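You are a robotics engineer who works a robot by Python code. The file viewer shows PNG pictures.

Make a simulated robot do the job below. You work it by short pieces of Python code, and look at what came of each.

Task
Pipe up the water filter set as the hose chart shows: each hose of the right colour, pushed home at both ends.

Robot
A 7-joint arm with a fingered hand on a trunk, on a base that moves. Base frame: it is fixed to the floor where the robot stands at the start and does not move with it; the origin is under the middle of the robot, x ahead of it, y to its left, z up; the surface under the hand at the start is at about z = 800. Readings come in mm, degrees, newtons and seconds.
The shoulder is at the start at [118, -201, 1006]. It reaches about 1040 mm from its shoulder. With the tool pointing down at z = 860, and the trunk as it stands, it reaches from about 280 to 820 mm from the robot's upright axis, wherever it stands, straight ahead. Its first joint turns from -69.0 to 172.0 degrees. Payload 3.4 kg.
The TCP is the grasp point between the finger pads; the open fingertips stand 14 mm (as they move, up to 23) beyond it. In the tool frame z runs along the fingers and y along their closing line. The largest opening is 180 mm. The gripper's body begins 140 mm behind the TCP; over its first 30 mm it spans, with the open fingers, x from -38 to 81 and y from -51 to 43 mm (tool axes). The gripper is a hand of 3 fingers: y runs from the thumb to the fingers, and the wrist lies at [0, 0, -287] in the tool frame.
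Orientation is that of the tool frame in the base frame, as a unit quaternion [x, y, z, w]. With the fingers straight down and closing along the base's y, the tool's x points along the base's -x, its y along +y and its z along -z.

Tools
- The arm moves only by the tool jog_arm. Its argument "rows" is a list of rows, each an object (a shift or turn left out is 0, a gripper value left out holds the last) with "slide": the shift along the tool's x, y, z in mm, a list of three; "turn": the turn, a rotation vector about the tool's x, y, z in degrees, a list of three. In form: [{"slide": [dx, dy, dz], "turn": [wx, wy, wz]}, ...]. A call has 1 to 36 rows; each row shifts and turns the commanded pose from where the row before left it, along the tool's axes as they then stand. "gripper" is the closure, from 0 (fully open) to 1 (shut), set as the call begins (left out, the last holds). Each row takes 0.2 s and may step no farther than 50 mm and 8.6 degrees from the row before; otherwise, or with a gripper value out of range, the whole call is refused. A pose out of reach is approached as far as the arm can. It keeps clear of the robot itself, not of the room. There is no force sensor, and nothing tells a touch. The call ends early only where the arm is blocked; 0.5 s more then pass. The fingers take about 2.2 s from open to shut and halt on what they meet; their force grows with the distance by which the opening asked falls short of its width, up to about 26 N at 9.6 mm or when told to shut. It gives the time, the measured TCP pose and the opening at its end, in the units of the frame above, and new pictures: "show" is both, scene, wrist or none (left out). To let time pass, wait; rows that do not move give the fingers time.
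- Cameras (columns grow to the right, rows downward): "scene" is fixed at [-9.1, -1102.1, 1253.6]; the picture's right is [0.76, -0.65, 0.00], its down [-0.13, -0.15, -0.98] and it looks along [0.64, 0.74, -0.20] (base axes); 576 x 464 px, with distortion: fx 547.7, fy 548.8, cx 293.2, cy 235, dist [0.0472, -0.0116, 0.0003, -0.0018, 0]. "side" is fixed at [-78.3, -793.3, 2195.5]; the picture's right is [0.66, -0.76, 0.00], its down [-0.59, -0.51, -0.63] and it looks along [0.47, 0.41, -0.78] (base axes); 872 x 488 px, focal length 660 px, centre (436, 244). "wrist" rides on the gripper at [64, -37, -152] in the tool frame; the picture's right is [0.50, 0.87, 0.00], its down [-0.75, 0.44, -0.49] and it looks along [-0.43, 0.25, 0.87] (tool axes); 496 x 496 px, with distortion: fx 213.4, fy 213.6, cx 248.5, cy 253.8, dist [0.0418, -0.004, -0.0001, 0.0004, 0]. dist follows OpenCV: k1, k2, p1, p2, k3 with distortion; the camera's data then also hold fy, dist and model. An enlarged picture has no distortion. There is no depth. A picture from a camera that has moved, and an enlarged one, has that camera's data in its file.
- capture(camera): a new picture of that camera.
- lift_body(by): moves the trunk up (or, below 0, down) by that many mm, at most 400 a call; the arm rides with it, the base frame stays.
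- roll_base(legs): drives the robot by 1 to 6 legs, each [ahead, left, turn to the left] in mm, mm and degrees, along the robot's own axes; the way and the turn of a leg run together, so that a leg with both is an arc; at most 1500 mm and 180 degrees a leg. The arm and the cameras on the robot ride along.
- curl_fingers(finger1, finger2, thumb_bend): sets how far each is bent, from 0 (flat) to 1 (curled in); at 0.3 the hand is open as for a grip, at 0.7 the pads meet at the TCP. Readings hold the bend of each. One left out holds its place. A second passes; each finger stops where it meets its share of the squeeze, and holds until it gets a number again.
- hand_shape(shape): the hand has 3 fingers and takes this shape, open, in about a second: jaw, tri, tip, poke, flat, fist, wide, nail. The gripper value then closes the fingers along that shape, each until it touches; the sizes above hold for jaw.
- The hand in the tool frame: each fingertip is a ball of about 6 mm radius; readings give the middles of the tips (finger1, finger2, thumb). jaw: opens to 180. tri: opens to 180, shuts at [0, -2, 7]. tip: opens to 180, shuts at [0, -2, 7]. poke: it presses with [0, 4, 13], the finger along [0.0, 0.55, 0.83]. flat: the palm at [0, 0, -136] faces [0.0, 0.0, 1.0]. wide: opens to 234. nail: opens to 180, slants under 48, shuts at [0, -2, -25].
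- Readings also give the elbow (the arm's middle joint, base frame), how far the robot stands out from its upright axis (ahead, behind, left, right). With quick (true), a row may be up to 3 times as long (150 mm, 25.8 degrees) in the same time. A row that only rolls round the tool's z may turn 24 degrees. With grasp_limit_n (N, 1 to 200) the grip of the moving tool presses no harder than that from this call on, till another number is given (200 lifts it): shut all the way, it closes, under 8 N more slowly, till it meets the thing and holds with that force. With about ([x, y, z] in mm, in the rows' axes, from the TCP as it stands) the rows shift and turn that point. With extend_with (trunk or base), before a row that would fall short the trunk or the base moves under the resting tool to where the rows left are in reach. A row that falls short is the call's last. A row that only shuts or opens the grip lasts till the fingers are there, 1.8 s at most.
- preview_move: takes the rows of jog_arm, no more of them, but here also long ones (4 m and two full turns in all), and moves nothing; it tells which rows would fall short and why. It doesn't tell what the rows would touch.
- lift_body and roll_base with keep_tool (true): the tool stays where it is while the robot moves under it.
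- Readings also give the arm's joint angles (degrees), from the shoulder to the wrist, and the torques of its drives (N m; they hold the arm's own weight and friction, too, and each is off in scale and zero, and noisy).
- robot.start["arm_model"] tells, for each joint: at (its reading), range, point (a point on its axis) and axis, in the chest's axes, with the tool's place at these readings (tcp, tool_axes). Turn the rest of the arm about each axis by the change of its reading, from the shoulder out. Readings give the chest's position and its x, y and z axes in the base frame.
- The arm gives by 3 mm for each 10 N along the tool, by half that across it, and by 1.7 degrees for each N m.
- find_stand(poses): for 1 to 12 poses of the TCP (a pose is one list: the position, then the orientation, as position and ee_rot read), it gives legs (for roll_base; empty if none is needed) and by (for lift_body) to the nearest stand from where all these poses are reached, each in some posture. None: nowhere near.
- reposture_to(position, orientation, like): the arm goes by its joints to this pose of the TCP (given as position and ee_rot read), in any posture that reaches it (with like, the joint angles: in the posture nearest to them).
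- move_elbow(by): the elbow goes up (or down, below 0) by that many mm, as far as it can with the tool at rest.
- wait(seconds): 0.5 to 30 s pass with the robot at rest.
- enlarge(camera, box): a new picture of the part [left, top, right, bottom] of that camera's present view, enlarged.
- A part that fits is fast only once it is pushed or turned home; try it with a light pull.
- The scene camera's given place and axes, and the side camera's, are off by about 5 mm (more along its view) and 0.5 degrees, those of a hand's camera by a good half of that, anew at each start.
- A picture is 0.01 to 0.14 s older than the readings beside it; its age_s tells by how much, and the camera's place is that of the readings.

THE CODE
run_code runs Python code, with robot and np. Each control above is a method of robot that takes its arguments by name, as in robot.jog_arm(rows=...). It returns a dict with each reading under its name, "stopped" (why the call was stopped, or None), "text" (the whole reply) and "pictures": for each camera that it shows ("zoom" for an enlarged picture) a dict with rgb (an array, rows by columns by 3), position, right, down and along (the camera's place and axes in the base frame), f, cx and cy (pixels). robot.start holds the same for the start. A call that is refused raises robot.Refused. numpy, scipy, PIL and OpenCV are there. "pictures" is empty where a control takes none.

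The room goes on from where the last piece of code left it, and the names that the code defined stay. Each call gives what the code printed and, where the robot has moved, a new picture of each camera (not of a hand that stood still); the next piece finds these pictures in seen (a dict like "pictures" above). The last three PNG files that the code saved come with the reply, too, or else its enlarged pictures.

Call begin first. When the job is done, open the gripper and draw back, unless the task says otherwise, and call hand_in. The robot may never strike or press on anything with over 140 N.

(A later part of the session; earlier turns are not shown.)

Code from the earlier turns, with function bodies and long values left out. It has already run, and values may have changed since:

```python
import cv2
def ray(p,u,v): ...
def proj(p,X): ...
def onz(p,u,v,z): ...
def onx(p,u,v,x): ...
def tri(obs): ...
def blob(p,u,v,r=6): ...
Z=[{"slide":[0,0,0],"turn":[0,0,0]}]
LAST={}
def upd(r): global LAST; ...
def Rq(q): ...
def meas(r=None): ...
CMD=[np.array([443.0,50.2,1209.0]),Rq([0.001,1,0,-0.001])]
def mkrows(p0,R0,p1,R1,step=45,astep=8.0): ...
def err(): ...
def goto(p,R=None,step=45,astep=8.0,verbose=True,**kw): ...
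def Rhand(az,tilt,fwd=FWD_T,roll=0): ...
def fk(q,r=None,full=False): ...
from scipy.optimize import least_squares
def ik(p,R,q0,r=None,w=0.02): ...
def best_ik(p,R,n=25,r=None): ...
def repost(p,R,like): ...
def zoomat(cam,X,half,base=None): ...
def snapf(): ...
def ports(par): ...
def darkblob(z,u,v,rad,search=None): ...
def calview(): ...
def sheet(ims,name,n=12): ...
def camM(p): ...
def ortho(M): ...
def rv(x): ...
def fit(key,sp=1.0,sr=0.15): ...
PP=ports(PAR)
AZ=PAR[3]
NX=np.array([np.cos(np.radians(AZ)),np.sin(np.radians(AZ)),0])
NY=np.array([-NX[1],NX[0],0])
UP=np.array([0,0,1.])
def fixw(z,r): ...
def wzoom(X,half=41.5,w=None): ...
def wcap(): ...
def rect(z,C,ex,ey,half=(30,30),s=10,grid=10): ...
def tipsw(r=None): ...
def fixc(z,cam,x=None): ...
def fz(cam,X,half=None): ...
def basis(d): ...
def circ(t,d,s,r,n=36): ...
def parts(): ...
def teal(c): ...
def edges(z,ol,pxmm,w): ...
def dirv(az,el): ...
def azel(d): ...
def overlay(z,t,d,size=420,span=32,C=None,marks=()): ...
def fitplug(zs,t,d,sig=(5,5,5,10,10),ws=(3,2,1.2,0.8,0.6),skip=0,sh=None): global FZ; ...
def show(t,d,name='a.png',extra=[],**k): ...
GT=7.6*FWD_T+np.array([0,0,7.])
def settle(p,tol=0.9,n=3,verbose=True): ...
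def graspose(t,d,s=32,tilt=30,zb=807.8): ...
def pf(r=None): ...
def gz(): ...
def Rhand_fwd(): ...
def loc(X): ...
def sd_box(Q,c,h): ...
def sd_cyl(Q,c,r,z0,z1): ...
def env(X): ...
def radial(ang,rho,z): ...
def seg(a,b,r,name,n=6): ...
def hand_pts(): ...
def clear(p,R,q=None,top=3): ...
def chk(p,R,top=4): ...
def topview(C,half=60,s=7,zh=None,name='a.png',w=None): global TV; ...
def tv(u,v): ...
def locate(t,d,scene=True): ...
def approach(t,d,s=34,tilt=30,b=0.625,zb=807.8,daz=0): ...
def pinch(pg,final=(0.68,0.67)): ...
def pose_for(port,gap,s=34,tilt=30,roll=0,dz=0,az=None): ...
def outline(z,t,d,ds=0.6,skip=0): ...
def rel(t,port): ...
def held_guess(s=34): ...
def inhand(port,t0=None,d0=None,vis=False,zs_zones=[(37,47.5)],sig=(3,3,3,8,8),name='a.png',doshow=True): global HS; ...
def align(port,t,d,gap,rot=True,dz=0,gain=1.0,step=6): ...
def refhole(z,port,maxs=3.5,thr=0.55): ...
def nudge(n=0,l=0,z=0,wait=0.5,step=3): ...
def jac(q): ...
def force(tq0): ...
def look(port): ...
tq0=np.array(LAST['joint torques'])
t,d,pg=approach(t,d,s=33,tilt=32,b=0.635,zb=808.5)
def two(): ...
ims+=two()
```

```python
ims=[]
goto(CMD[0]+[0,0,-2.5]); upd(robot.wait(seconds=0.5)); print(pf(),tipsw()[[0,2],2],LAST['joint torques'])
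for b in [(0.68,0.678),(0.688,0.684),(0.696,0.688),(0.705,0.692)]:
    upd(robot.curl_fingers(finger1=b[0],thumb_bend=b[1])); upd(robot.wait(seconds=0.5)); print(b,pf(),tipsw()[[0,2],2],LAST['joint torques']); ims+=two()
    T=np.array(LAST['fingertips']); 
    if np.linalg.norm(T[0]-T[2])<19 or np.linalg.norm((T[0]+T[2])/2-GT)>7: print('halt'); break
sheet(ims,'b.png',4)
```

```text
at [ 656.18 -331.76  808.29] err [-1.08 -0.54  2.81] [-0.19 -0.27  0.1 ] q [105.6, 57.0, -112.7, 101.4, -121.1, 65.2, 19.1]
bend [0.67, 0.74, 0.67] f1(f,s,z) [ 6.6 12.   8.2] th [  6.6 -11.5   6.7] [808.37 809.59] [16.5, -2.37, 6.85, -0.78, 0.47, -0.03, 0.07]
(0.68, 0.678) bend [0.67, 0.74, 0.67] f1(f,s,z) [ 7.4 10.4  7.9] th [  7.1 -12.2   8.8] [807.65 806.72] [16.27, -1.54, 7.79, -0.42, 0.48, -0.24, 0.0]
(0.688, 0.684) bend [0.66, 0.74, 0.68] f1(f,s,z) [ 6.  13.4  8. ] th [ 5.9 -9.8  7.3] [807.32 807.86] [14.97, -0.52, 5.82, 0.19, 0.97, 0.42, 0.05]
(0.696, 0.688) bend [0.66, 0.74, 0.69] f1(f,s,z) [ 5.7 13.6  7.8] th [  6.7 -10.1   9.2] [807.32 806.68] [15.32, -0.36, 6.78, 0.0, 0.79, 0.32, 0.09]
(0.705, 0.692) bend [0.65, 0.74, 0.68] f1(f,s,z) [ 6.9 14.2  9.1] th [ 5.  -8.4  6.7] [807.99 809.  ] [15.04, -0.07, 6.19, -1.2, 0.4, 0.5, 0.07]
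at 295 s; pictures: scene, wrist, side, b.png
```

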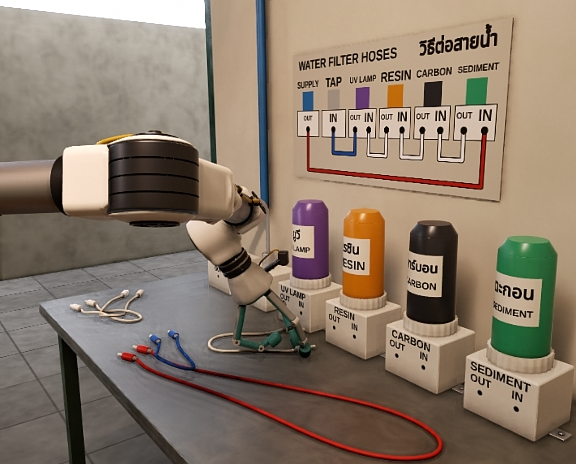

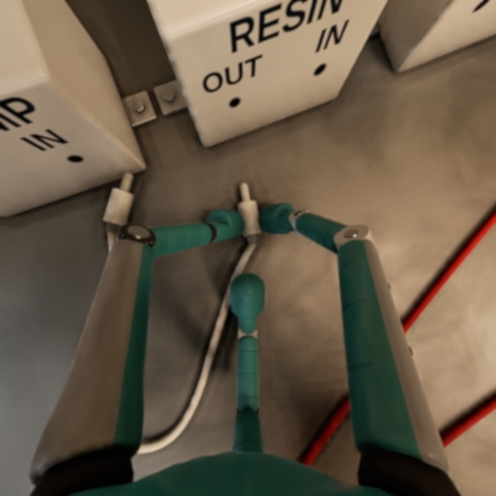

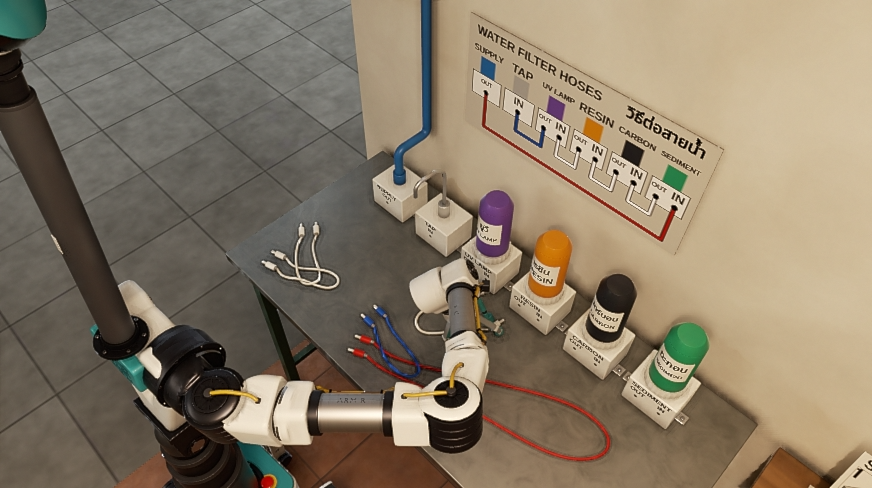

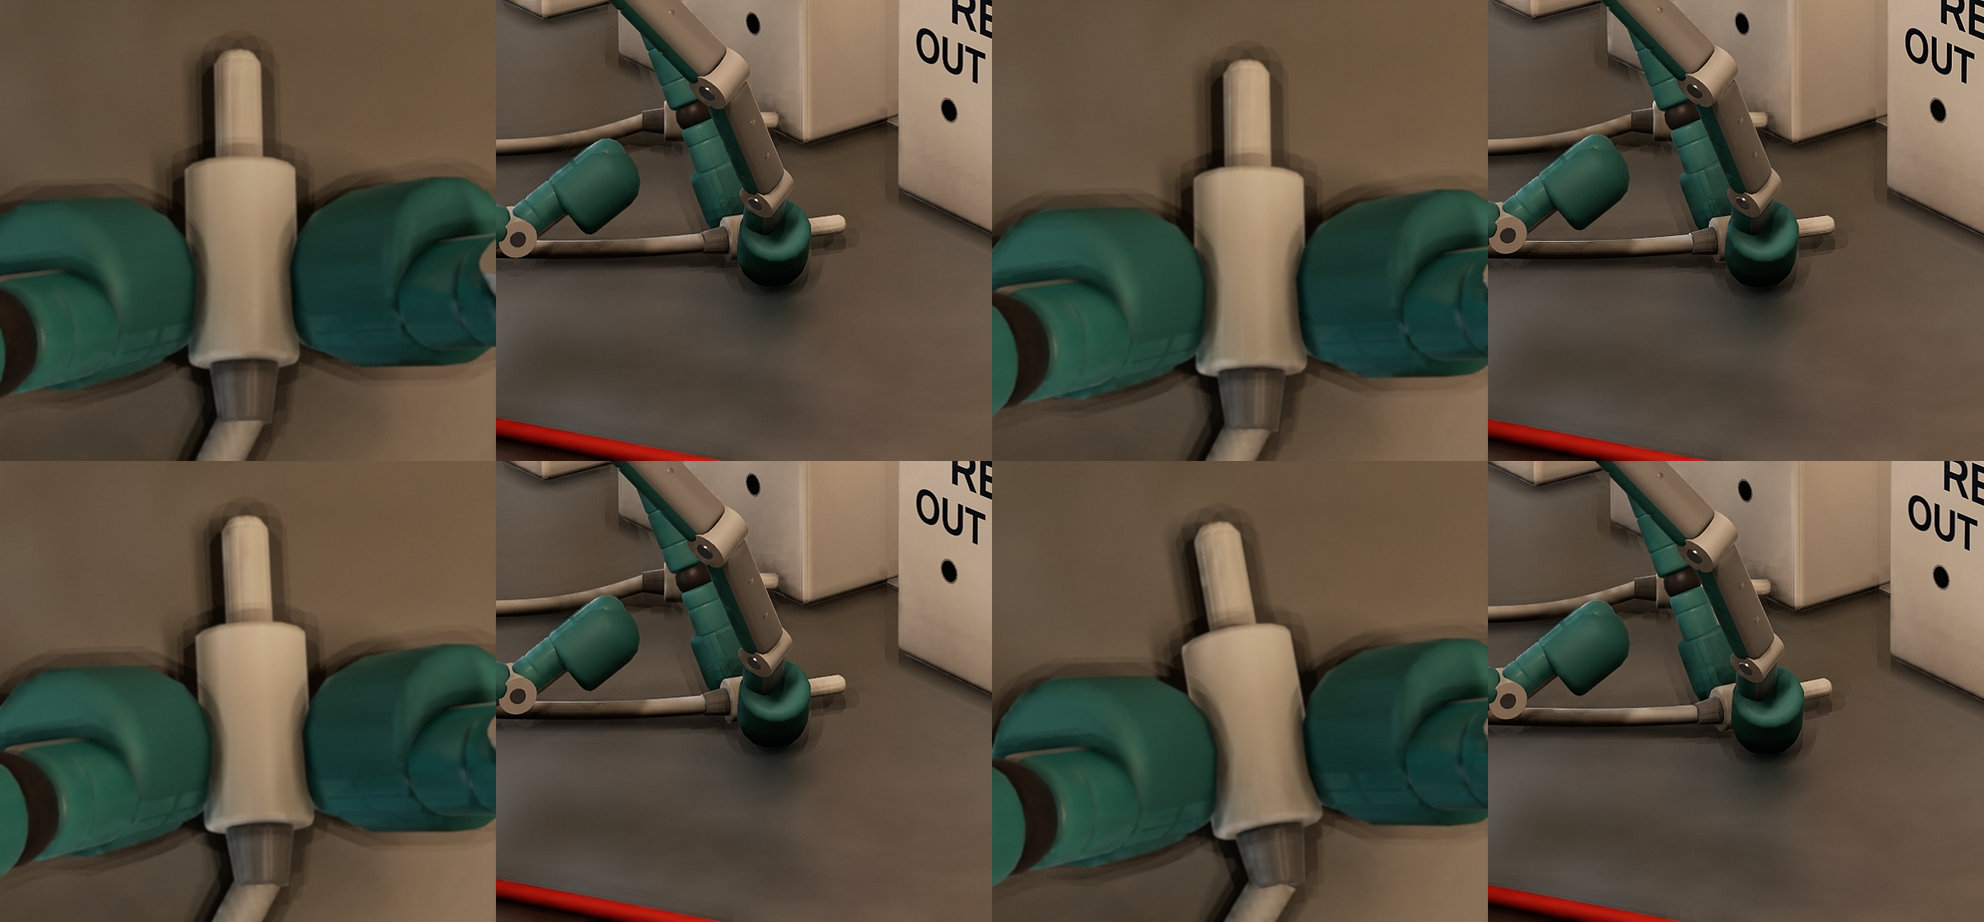

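```python
ims=[]
upd(robot.curl_fingers(thumb_bend=0.678)); upd(robot.wait(seconds=0.5)); print(pf()); ims+=two()
upd(robot.jog_arm(rows=Z,grasp_limit_n=200)); upd(robot.curl_fingers(finger1=0.70)); upd(robot.wait(seconds=0.5)); print(pf()); ims+=two()
goto(CMD[0]+[0,0,8],step=3); upd(robot.wait(seconds=0.5)); print(pf()); ims+=two()
upd(robot.wait(seconds=8)); print(pf()); ims+=two()
sheet(ims,'b.png',4)
```

```text
bend [0.66, 0.74, 0.66] f1(f,s,z) [ 8.3 12.   9.2] th [  6.8 -12.8   6.8]
bend [0.68, 0.74, 0.66] f1(f,s,z) [4.5 9.5 8.7] th [  7.  -11.7   7.2]
at [ 656.18 -331.76  816.29] err [-2.08 -0.34 -0.49] [0.09 0.01 0.09] q [106.0, 57.2, -112.3, 101.5, -120.2, 65.6, 18.5]
bend [0.7, 0.74, 0.67] f1(f,s,z) [3.9 6.2 6.6] th [  8.8 -15.    8.9]
bend [0.67, 0.74, 0.66] f1(f,s,z) [ 7.  11.5  9.8] th [  6.7 -11.5   6.9]
at 309 s; pictures: scene, wrist, side, b.png
```

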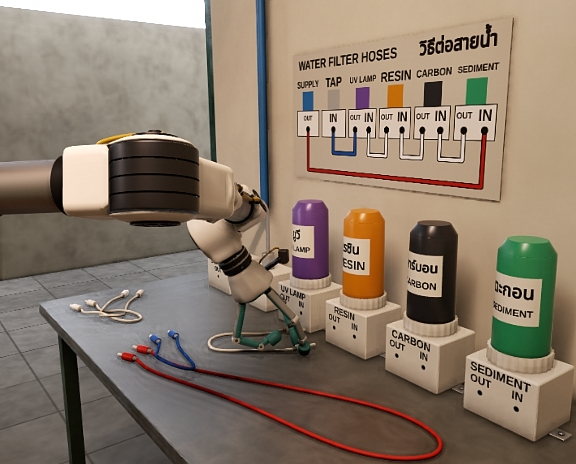

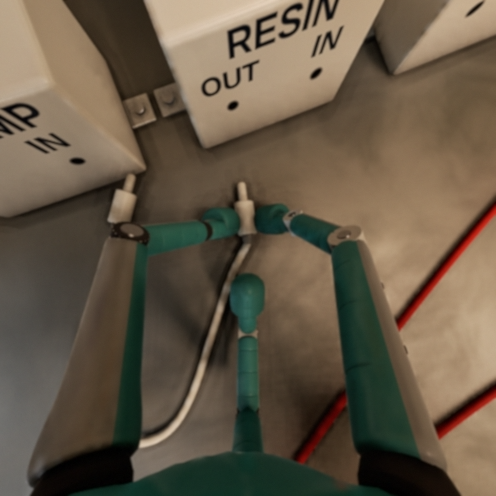

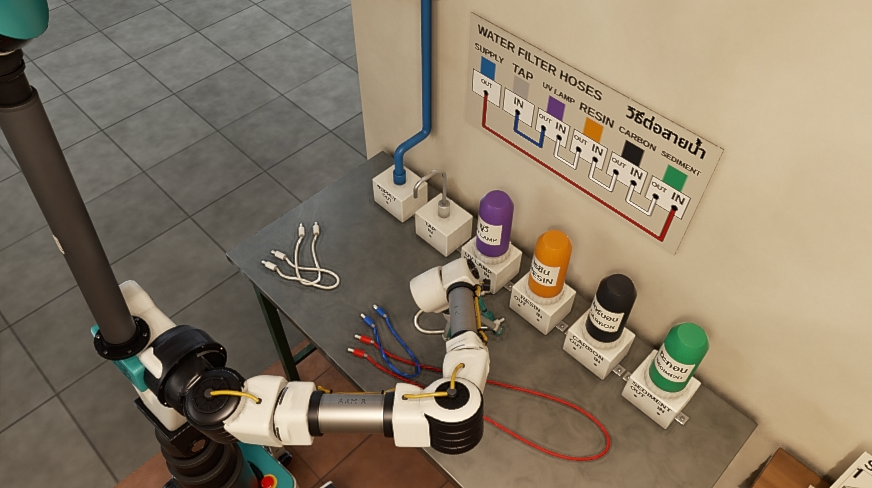

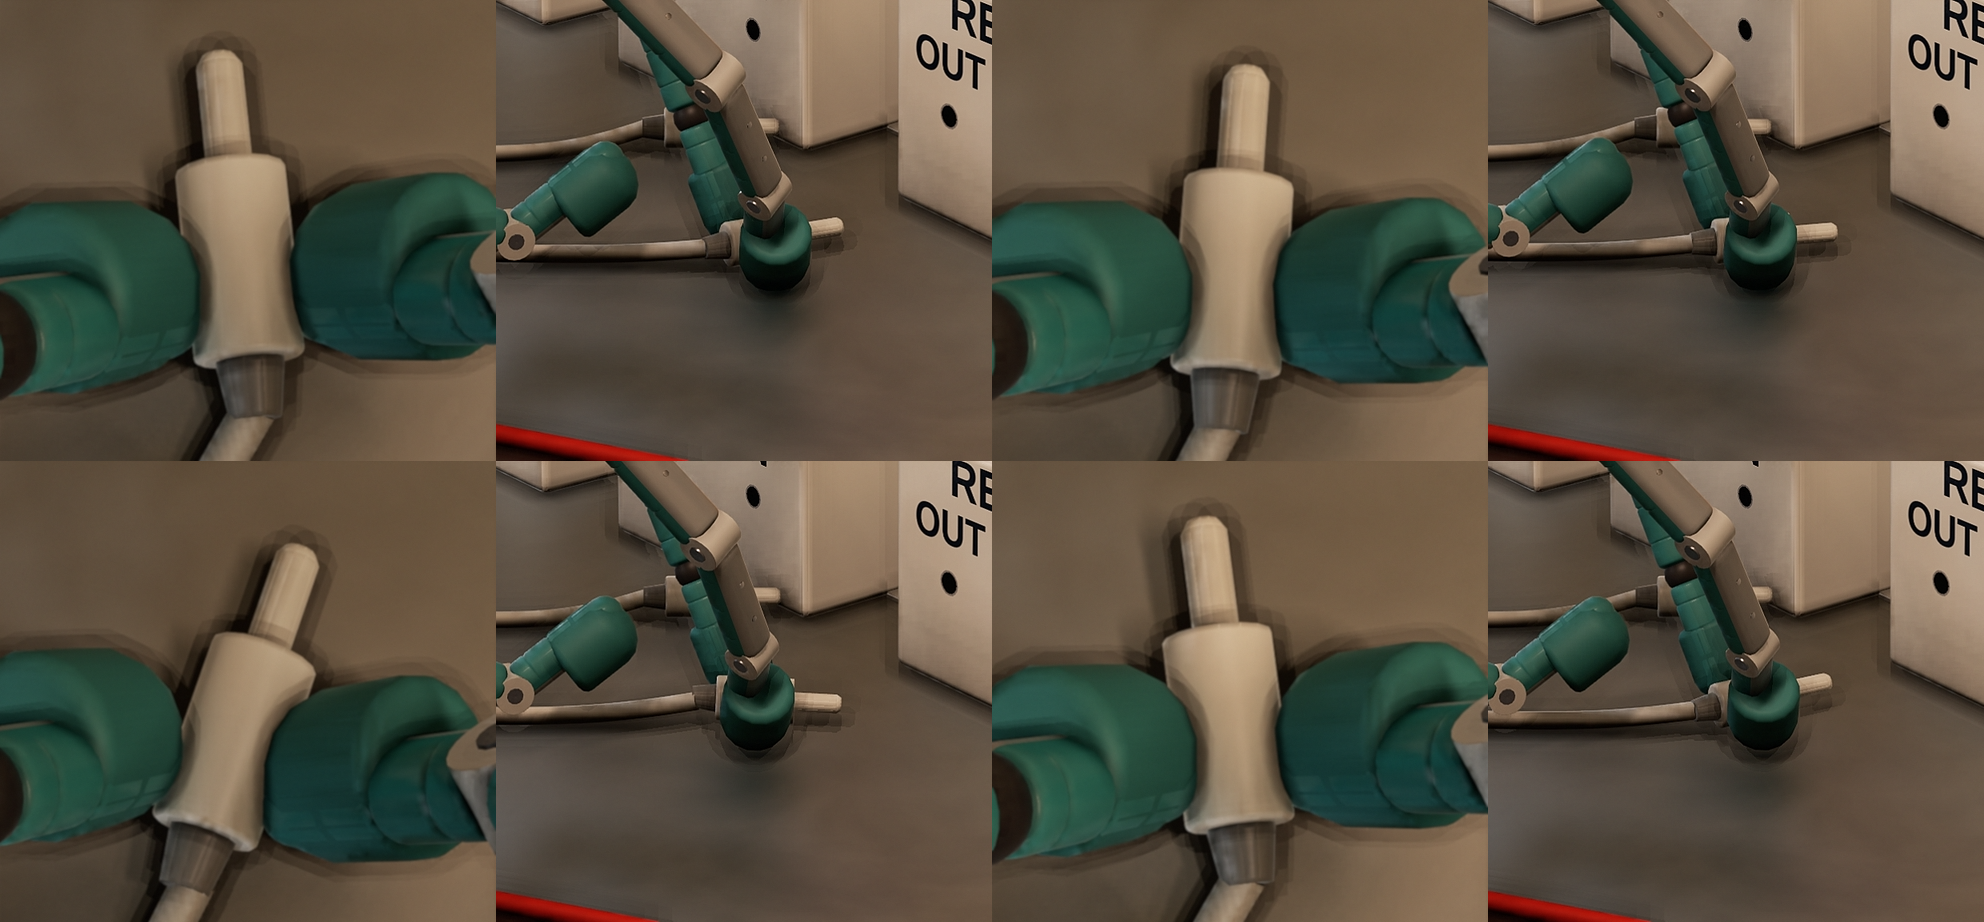

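```python
def grip_state(zones=[(0,17.5),(40.5,47.5)]):
    t0,d0=held_guess(32); z=wzoom(t0-d0*24); z['zones']=zones; best=None
    g=t0-d0*32
    for dy in (0,-9,9):
        dd=dirv(azel(d0)[0]+dy,0); t,d,info=fitplug([z],g+dd*32,dd,sig=(3,3,1.0,10,8),sh=[0.01],ws=(3,2,1,0.6))
        if best is None or info['inl']>best[2]['inl']: best=(t,d,info)
        if info['inl']>80: break
    t,d,info=best; p,R=meas(); g=p+R@GT; l0=np.cross(UP,d0)
    return 'tip f,l,z %s yaw %.1f pitch %.1f inl %d'%(np.round([(t-g)@d0,(t-g)@l0,(t-g)[2]],1),azel(d)[0]-azel(d0)[0],azel(d)[1],info['inl'])
for k in range(8):
    upd(robot.wait(seconds=0.7)); print(LAST['t'],pf(),grip_state())
```

```text
309.8 bend [0.67, 0.74, 0.66] f1(f,s,z) [ 7.  11.5  9.8] th [  6.7 -11.5   6.9] tip f,l,z [33.5  4.9  0.1] yaw 7.1 pitch 3.6 inl 105
310.5 bend [0.67, 0.74, 0.66] f1(f,s,z) [ 7.  11.5  9.8] th [  6.7 -11.5   6.9] tip f,l,z [33.5  4.9  0. ] yaw 7.1 pitch 3.1 inl 109
311.2 bend [0.67, 0.74, 0.66] f1(f,s,z) [ 7.  11.5  9.8] th [  6.7 -11.5   6.9] tip f,l,z [33.4  4.9  0.1] yaw 7.2 pitch 3.0 inl 107
311.9 bend [0.67, 0.74, 0.66] f1(f,s,z) [ 7.  11.5  9.8] th [  6.7 -11.5   6.9] tip f,l,z [33.5  4.9  0.1] yaw 7.2 pitch 3.8 inl 110
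312.6 bend [0.67, 0.74, 0.66] f1(f,s,z) [ 7.  11.5  9.8] th [  6.7 -11.5   6.9] tip f,l,z [33.5  4.9  0. ] yaw 7.2 pitch 3.4 inl 110
313.3 bend [0.67, 0.74, 0.66] f1(f,s,z) [ 7.  11.5  9.8] th [  6.7 -11.5   6.9] tip f,l,z [33.5  4.9  0.1] yaw 7.2 pitch 3.7 inl 106
314.0 bend [0.67, 0.74, 0.66] f1(f,s,z) [ 7.  11.5  9.8] th [  6.7 -11.5   6.9] tip f,l,z [33.5  4.9  0.1] yaw 7.1 pitch 3.5 inl 110
314.7 bend [0.67, 0.74, 0.66] f1(f,s,z) [ 7.  11.5  9.8] th [  6.7 -11.5   6.9] tip f,l,z [33.5  4.9  0.1] yaw 7.1 pitch 3.6 inl 110
at 315 s; pictures: scene, wrist, side, 572_zoom.png, 575_zoom.png, 578_zoom.png
```

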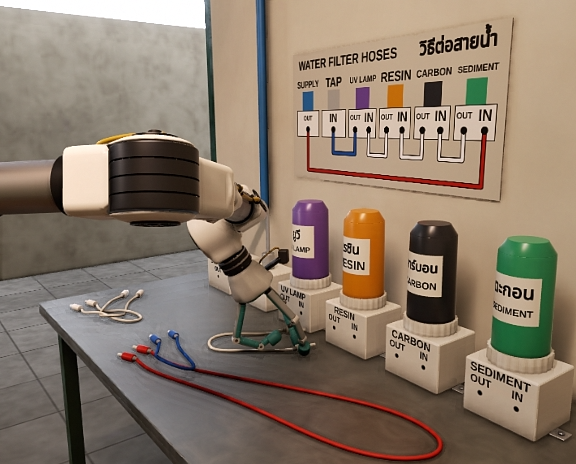

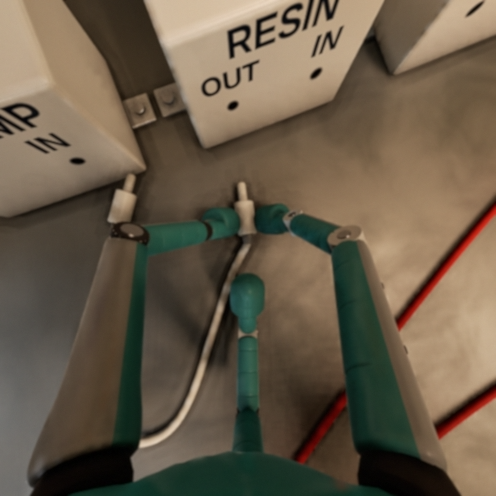

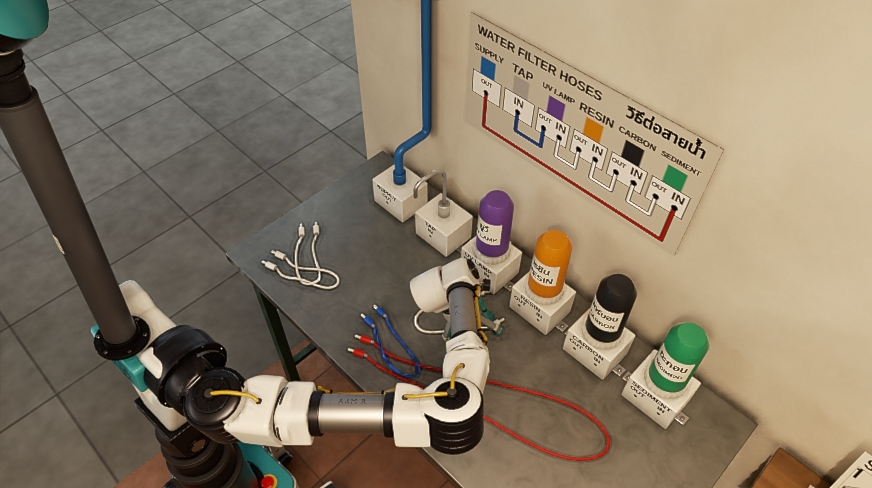

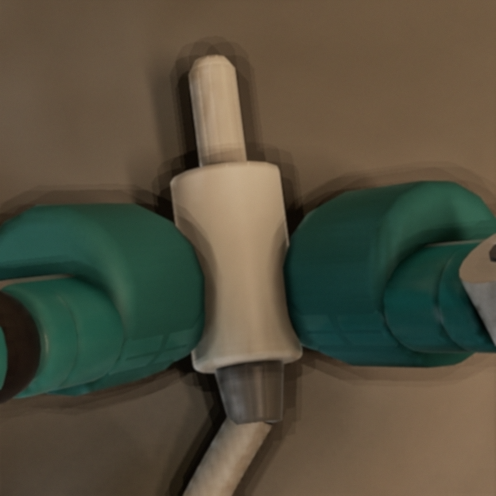

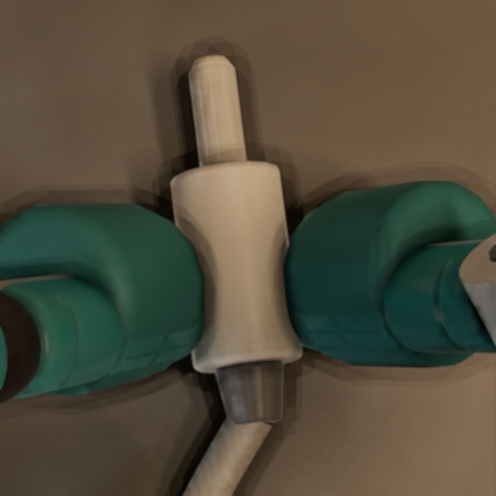

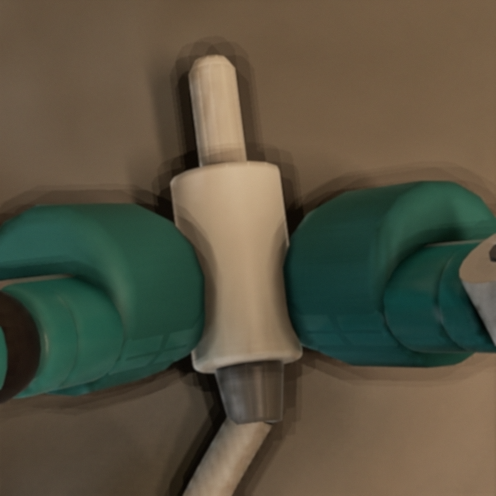

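```python
p,R=pose_for('reo',30,tilt=32,az=-32,dz=1); chk(p,R)
goto(p,R,step=8,astep=4); upd(robot.wait(seconds=0.7)); print(pf(),grip_state())
def sidefit(t0,d0,zones=[(0,14),(38,47.5)],name='a.png'):
    zw=wzoom(t0-d0*24); zs=fz('scene',t0-d0*20); zw['zones']=[(0,17.5),(40.5,47.5)]; zs['zones']=zones
    t,d,info=fitplug([zw,zs],t0,d0,sig=(3,3,3,8,8),sh=[0.7,0.05])
    p,R=meas(); print('tip',t,'az,pitch',np.round(azel(d),1),info,'axis over balls',(t-d*33-p-R@GT)[2])
    show(t,d,size=700,span=32,name=name); return t,d
p,R=meas(); d0=dirv(-32+7,2); t0=p+R@GT+d0*33.5
t,d=sidefit(t0,d0)
```

```text
q [ 107.   55. -111.   97. -117.   70.   21.] ikerr 0.0 [(('finger', 'box3'), 36), (('third', 'table'), 43), (('finger', 'box2'), 50), (('finger', 'ring3'), 60)]
at [ 665.65 -348.57  842.24] err [ 0.55 -0.53  0.56] [0.08 0.04 0.19] q [107.5, 56.0, -110.6, 98.3, -117.8, 70.7, 21.5]
bend [0.67, 0.74, 0.66] f1(f,s,z) [ 7.  11.5  9.8] th [  6.7 -11.5   6.9] tip f,l,z [33.5  5.   0.5] yaw 7.1 pitch 6.0 inl 91
tip [ 705.76 -367.45  845.11] az,pitch [-24.5   5.3] {'n': [95, 73], 'inl': 130, 'shift': array([ 0.26,  0.51,  0.  , -0.01]), 'sd': array([0.47, 0.5 , 0.29, 0.25, 0.29])} axis over balls 1.3035667157099402
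at 317 s; pictures: scene, wrist, side, a.png
```

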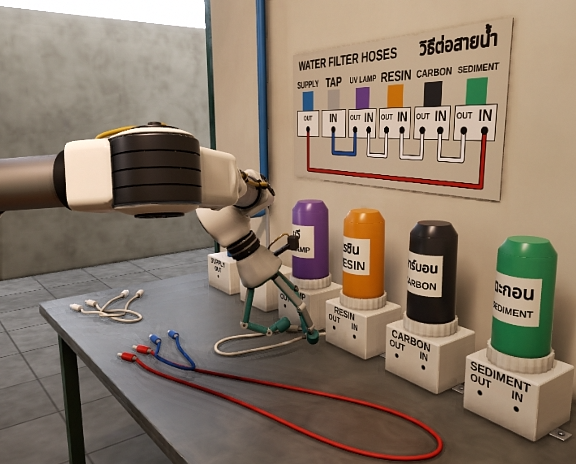

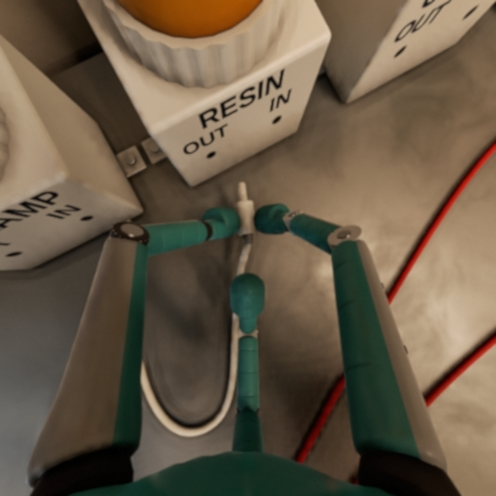

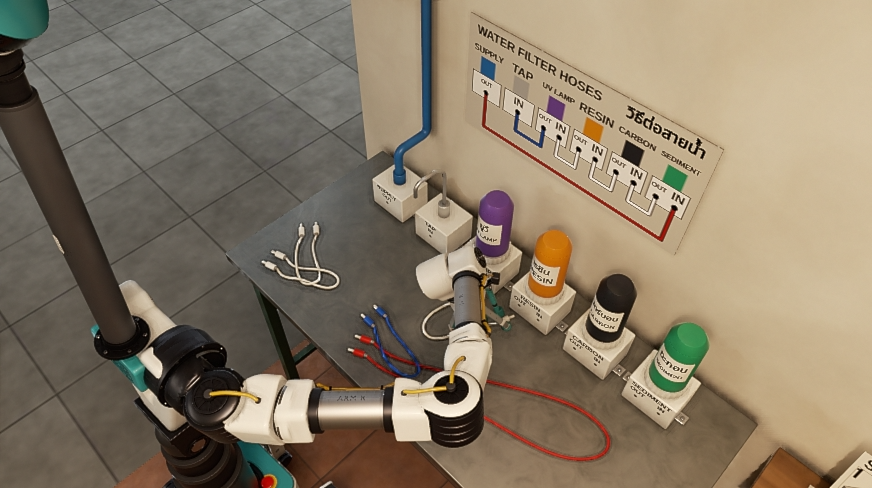

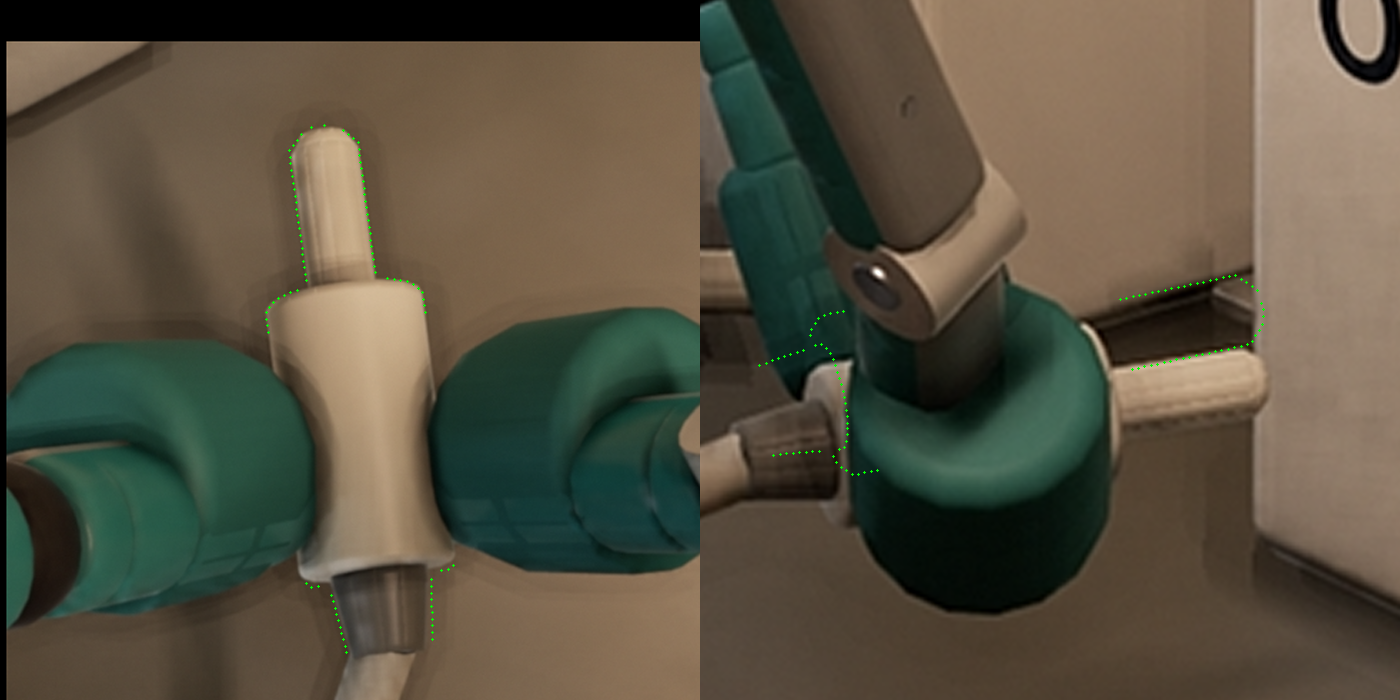

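```python
def multifit(zs,t0,d0,sh,dzs=(-5,-2.5,0),dps=(0,),sig=(3,3,3,8,8)):
    global FZ; best=None
    for dz in dzs:
        for dp in dps:
            dd=dirv(azel(d0)[0],azel(d0)[1]+dp); tt=t0-d0*33+dd*33+[0,0,dz]
            t,d,info=fitplug(zs,tt,dd,sig=sig,sh=sh,ws=(2.5,1.5,0.9,0.6))
            if best is None or info['inl']>best[2]['inl']: best=(t,d,info,FZ)
    FZ=best[3]; return best[:3]
def sidefit(t0,d0,zones=[(0,14),(38,47.5)],name='a.png',**k):
    zw=wzoom(t0-d0*24); zs=fz('scene',t0-d0*20); zw['zones']=[(0,17.5),(40.5,47.5)]; zs['zones']=zones
    t,d,info=multifit([zw,zs],t0,d0,sh=[0.7,0.05],**k)
    p,R=meas(); print('tip',t,'az,pitch',np.round(azel(d),1),info,'axis over balls',(t-d*33-p-R@GT)[2])
    show(t,d,size=700,span=32,name=name,marks=tipsw()[[0,2]]); return t,d
t,d=sidefit(t0,d0)
```

```text
tip [ 705.88 -368.13  838.2 ] az,pitch [-25.    2.1] {'n': [111, 89], 'inl': 162, 'shift': array([-0.29, -0.47, -0.  ,  0.  ]), 'sd': array([0.45, 0.49, 0.29, 0.21, 0.22])} axis over balls -3.772521028633286
at 317 s; pictures: a.png
```

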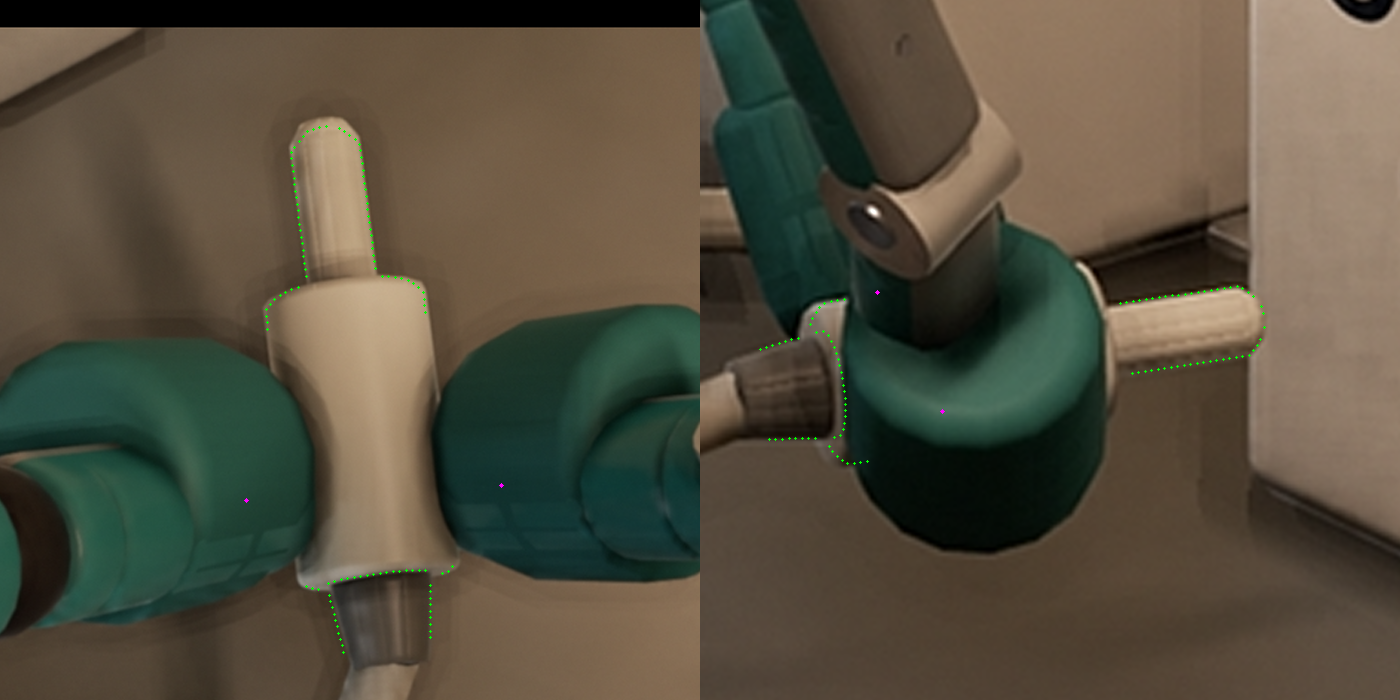

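```python
DIM=dict(LS=15.,LB=41.,RS=3.175,RB=7.25,RF0=4.8,RF1=3.8,RT=1.75)
def parts():
    D=DIM; return [[(0,D['RT']),(1.5,D['RS']),(D['LS'],D['RS'])],[(D['LS'],D['RB']-0.7),(D['LS']+0.7,D['RB']),(D['LB']-0.7,D['RB']),(D['LB'],D['RB']-0.7)],[(D['LB'],D['RF0']),(D['LB']+8,D['RF1'])]]
SETS=[(list(FZ),t.copy(),d.copy())]
for tt,az in [([476.5,-70,807],85),([516.5,-74,807],84),([387,-114.5,807],109),([423.5,-100.5,807],109),([580,271,806],50),([611,245,806],50)]:
    tt=np.array(tt,float); dd=dirv(az,-2); zz=[fz('side',tt-dd*20),fz('scene',tt-dd*20)]
    t2,d2,info=fitplug(zz,tt,dd,sh=[0.05,1.5]); print(t2,np.round(azel(d2),1),info['n'],info['inl']); 
    if info['inl']>150: SETS.append((list(FZ),t2,d2))
def dimfit(SETS,w=1.0):
    E=[]
    for k,(zs,t,d) in enumerate(SETS):
        for j,z in enumerate(zs):
            ol,pm=outline(z,t,d); e=edges(z,ol,pm,w)
            if e: E.append((k,j,pm,np.array([a[0] for a in e]),np.array([a[1] for a in e]),np.array([a[2] for a in e])))
    D=DIM
    def f(x):
        res=[x[:6]/1.0]
        for k in range(len(SETS)): res.append(x[6+7*k:13+7*k]/np.array([2,2,2,5,5,1,1]))
        for k,j,pm,mc,n,q in E:
            zs,t,d=SETS[k]; y=x[6+7*k:13+7*k]; dd=dirv(*(np.array(azel(d))+y[3:5])); a,b=basis(dd); B=np.stack([-dd,a,b],1)
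            m=mc.copy(); s=mc[:,0]; r=np.linalg.norm(mc[:,1:],axis=1)
            m[:,0]=s+np.interp(s,[0,2,D['LS'],D['LS']+1,D['LB']-1,60],[0,0,x[0],x[0],x[1],x[1]])
            dr=np.where(r>6,x[3],np.where(s<20,x[2],x[4]+(x[5]-x[4])*(s-D['LB'])/8)); m[:,1:]*=((r+dr)/np.maximum(r,0.1))[:,None]
            rr=((np.atleast_2d(proj(zs[j],t+y[:3]+m@B.T))+(y[5:7]*pm if j==1 else 0)-q)*n).sum(1)/pm/0.3
            res.append(np.sign(rr)*np.sqrt(np.log1p(rr*rr)))
        return np.concatenate(res)
    s=least_squares(f,np.zeros(6+7*len(SETS))); return s.x[:6]
print(len(SETS),dimfit(SETS,1.3),dimfit(SETS[:1],1.3),dimfit(SETS[1:],1.3))
sheet([overlay(z,t_,d_,size=400) for zs,t_,d_ in SETS[1:] for z in zs],'a.png',4)
```

```text
[476.38 -71.31 808.09] [85.2  0.3] [181, 140] 299
[516.25 -75.21 807.52] [83.6 -3.5] [176, 136] 272
[ 386.37 -117.23  808.36] [111.1   1.3] [188, 161] 293
[ 423.11 -103.58  808.23] [111.1   1.2] [186, 168] 308
[575.85 264.82 806.59] [49.8 -2. ] [163, 138] 212
[606.15 238.87 806.34] [49.7 -3.7] [161, 135] 217
7 [ 0.5   0.92 -0.06 -0.02 -0.1  -0.4 ] [ 0.55  0.3  -0.08  0.22 -0.3  -0.08] [ 0.52  1.04 -0.06 -0.02 -0.09 -0.46]
at 317 s; pictures: a.png
```

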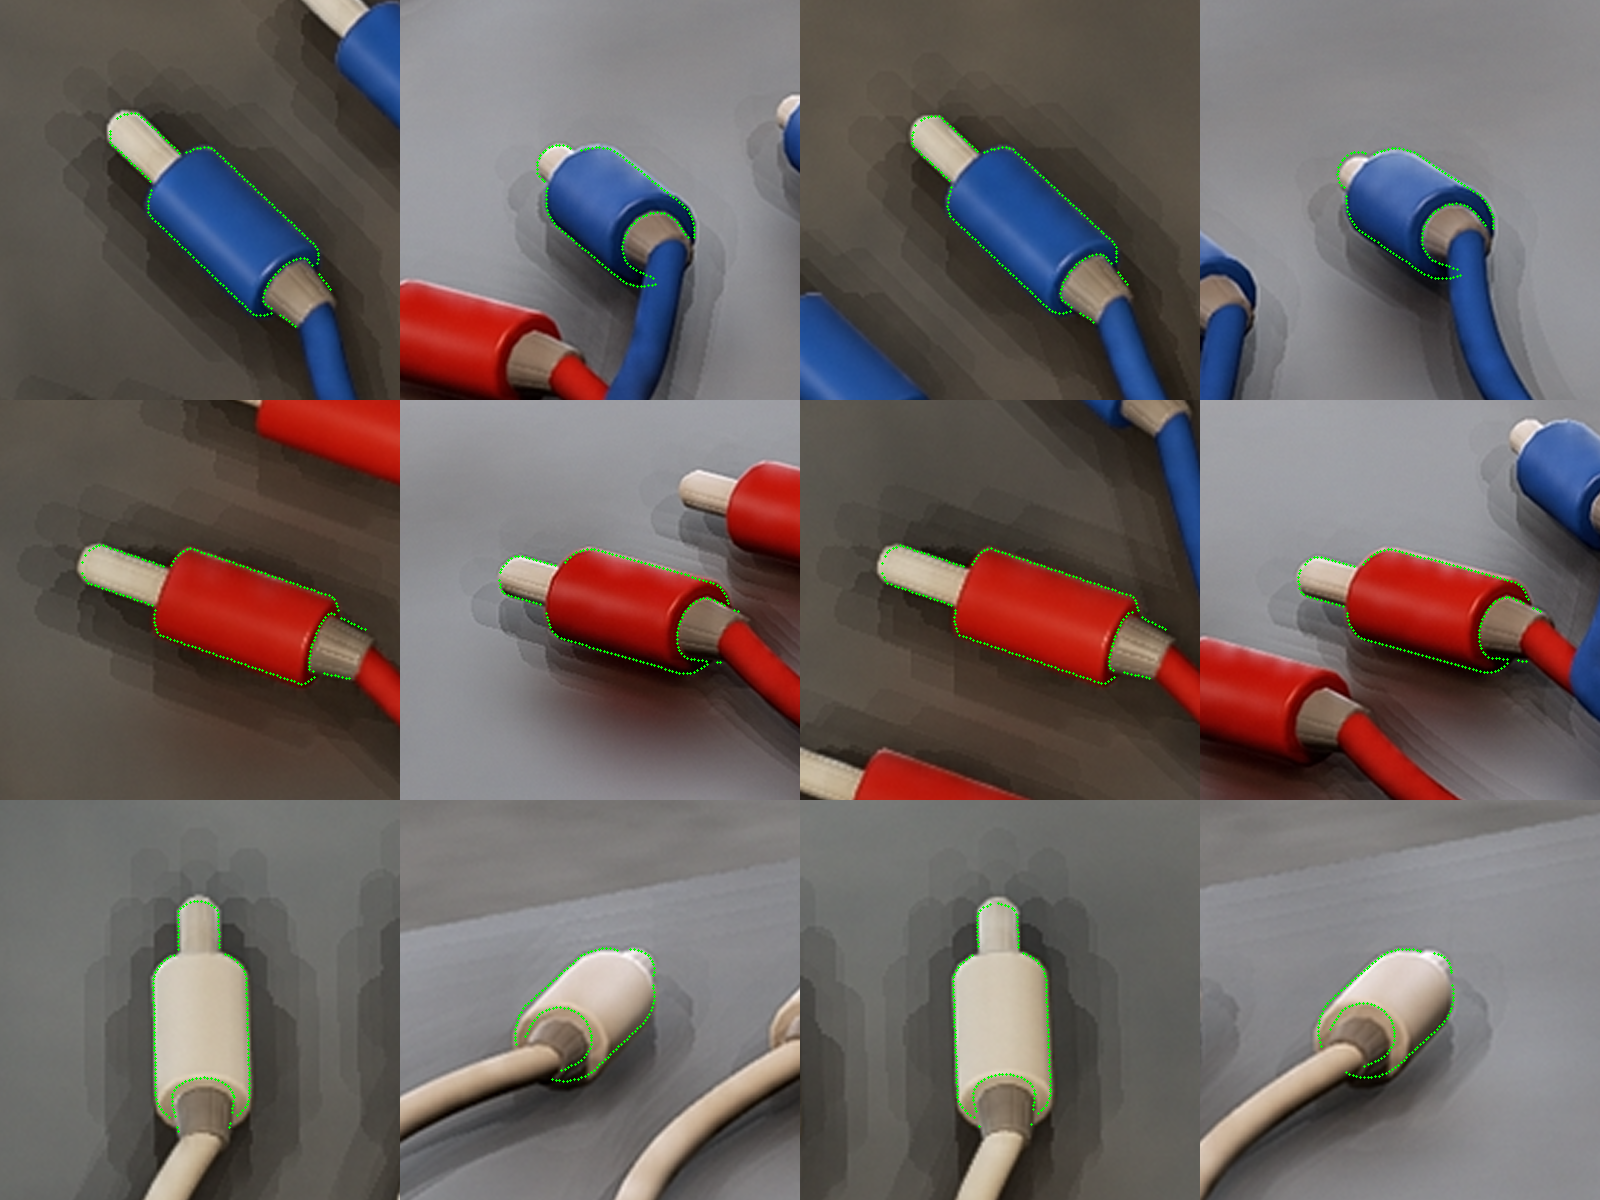

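```python
DIM.update(LS=15.9,LB=42.0,RS=3.15,RB=7.22,RF0=4.7,RF1=3.4)
WZ=[(0,18.5),(41,48.5)]
def sidefit(t0,d0,zones=[(0,14.5),(39,48.5)],name='a.png',**k):
    zw=wzoom(t0-d0*24); zs=fz('scene',t0-d0*20); zw['zones']=WZ; zs['zones']=zones
    t,d,info=multifit([zw,zs],t0,d0,sh=[0.7,0.05],**k)
    p,R=meas(); print('tip',t,'az,pitch',np.round(azel(d),1),info,'axis over balls',(t-d*33-p-R@GT)[2])
    show(t,d,size=600,span=32,name=name,marks=tipsw()[[0,2]]); return t,d
t,d=sidefit(t,d,dzs=(0,),name='b.png'); print(dimfit([(list(FZ),t,d)],0.8)); print(grip_state(WZ))
def inhand(port,t0,d0,zs_zones=[(38,48.5)],sig=(3,3,3,8,8),name='a.png',doshow=True,dzs=(-2,0,2)):
    global HS
    w=wcap(); zh=refhole(wzoom(PP[port]-NX*8,w=w),port); zw=wzoom(t0-d0*24,w=w)
    if 'holeshift' in zh: zw['position']=zh['position']
    zs=fz('scene',PP[port]-NX*25)
    zw['zones']=WZ; zs['zones']=zs_zones
    t,d,info=multifit([zw,zs],t0,d0,sig=sig,sh=[0.05 if 'holeshift' in zh else 0.7,0.1],dzs=dzs)
    print('tip n,l,z',rel(t,port),'yaw,pitch',np.round([azel(d)[0]-AZ,azel(d)[1]],1),'n',info['n'],info['inl'],'sd',info['sd'],'holeshift',zh.get('holeshift'))
    if doshow: sheet([overlay(z,t,d,size=600,span=32,marks=[PP[port]]) for z in FZ]+[cv2.resize(zh['rgb'],(600,600))],name,3)
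    HS=zh.get('holeshift',np.zeros(3))
    return t,d
HS=np.zeros(3)
t0,d0=align('reo',t,d,8,step=8); print('predicted',rel(t0,'reo'),azel(d0))
t,d=inhand('reo',t0,d0); print(pf())
```

```text
tip [ 706.05 -367.81  838.04] az,pitch [-24.6   2. ] {'n': [114, 96], 'inl': 184, 'shift': array([-0.09, -1.45, -0.01,  0.  ]), 'sd': array([0.44, 0.48, 0.28, 0.19, 0.2 ])} axis over balls -3.865226748591362
[-0.06 -0.11  0.01  0.23 -0.14  0.11]
tip f,l,z [34.2  5.1 -0.9] yaw 7.1 pitch 0.4 inl 114
predicted [-10.16   1.06  -0.23] (np.float64(-3.8479842666322988), np.float64(0.32327137742846845))
tip n,l,z [-7.85  0.65  0.41] yaw,pitch [0.2 1.2] n [115, 59] 158 sd [0.09 0.09 0.47 0.18 0.65] holeshift [ 0.72 -0.54  0.31]
bend [0.67, 0.74, 0.66] f1(f,s,z) [ 7.3 10.  10.3] th [  6.7 -11.5   6.9]
at 319 s; pictures: scene, wrist, side, b.png, a.png
```

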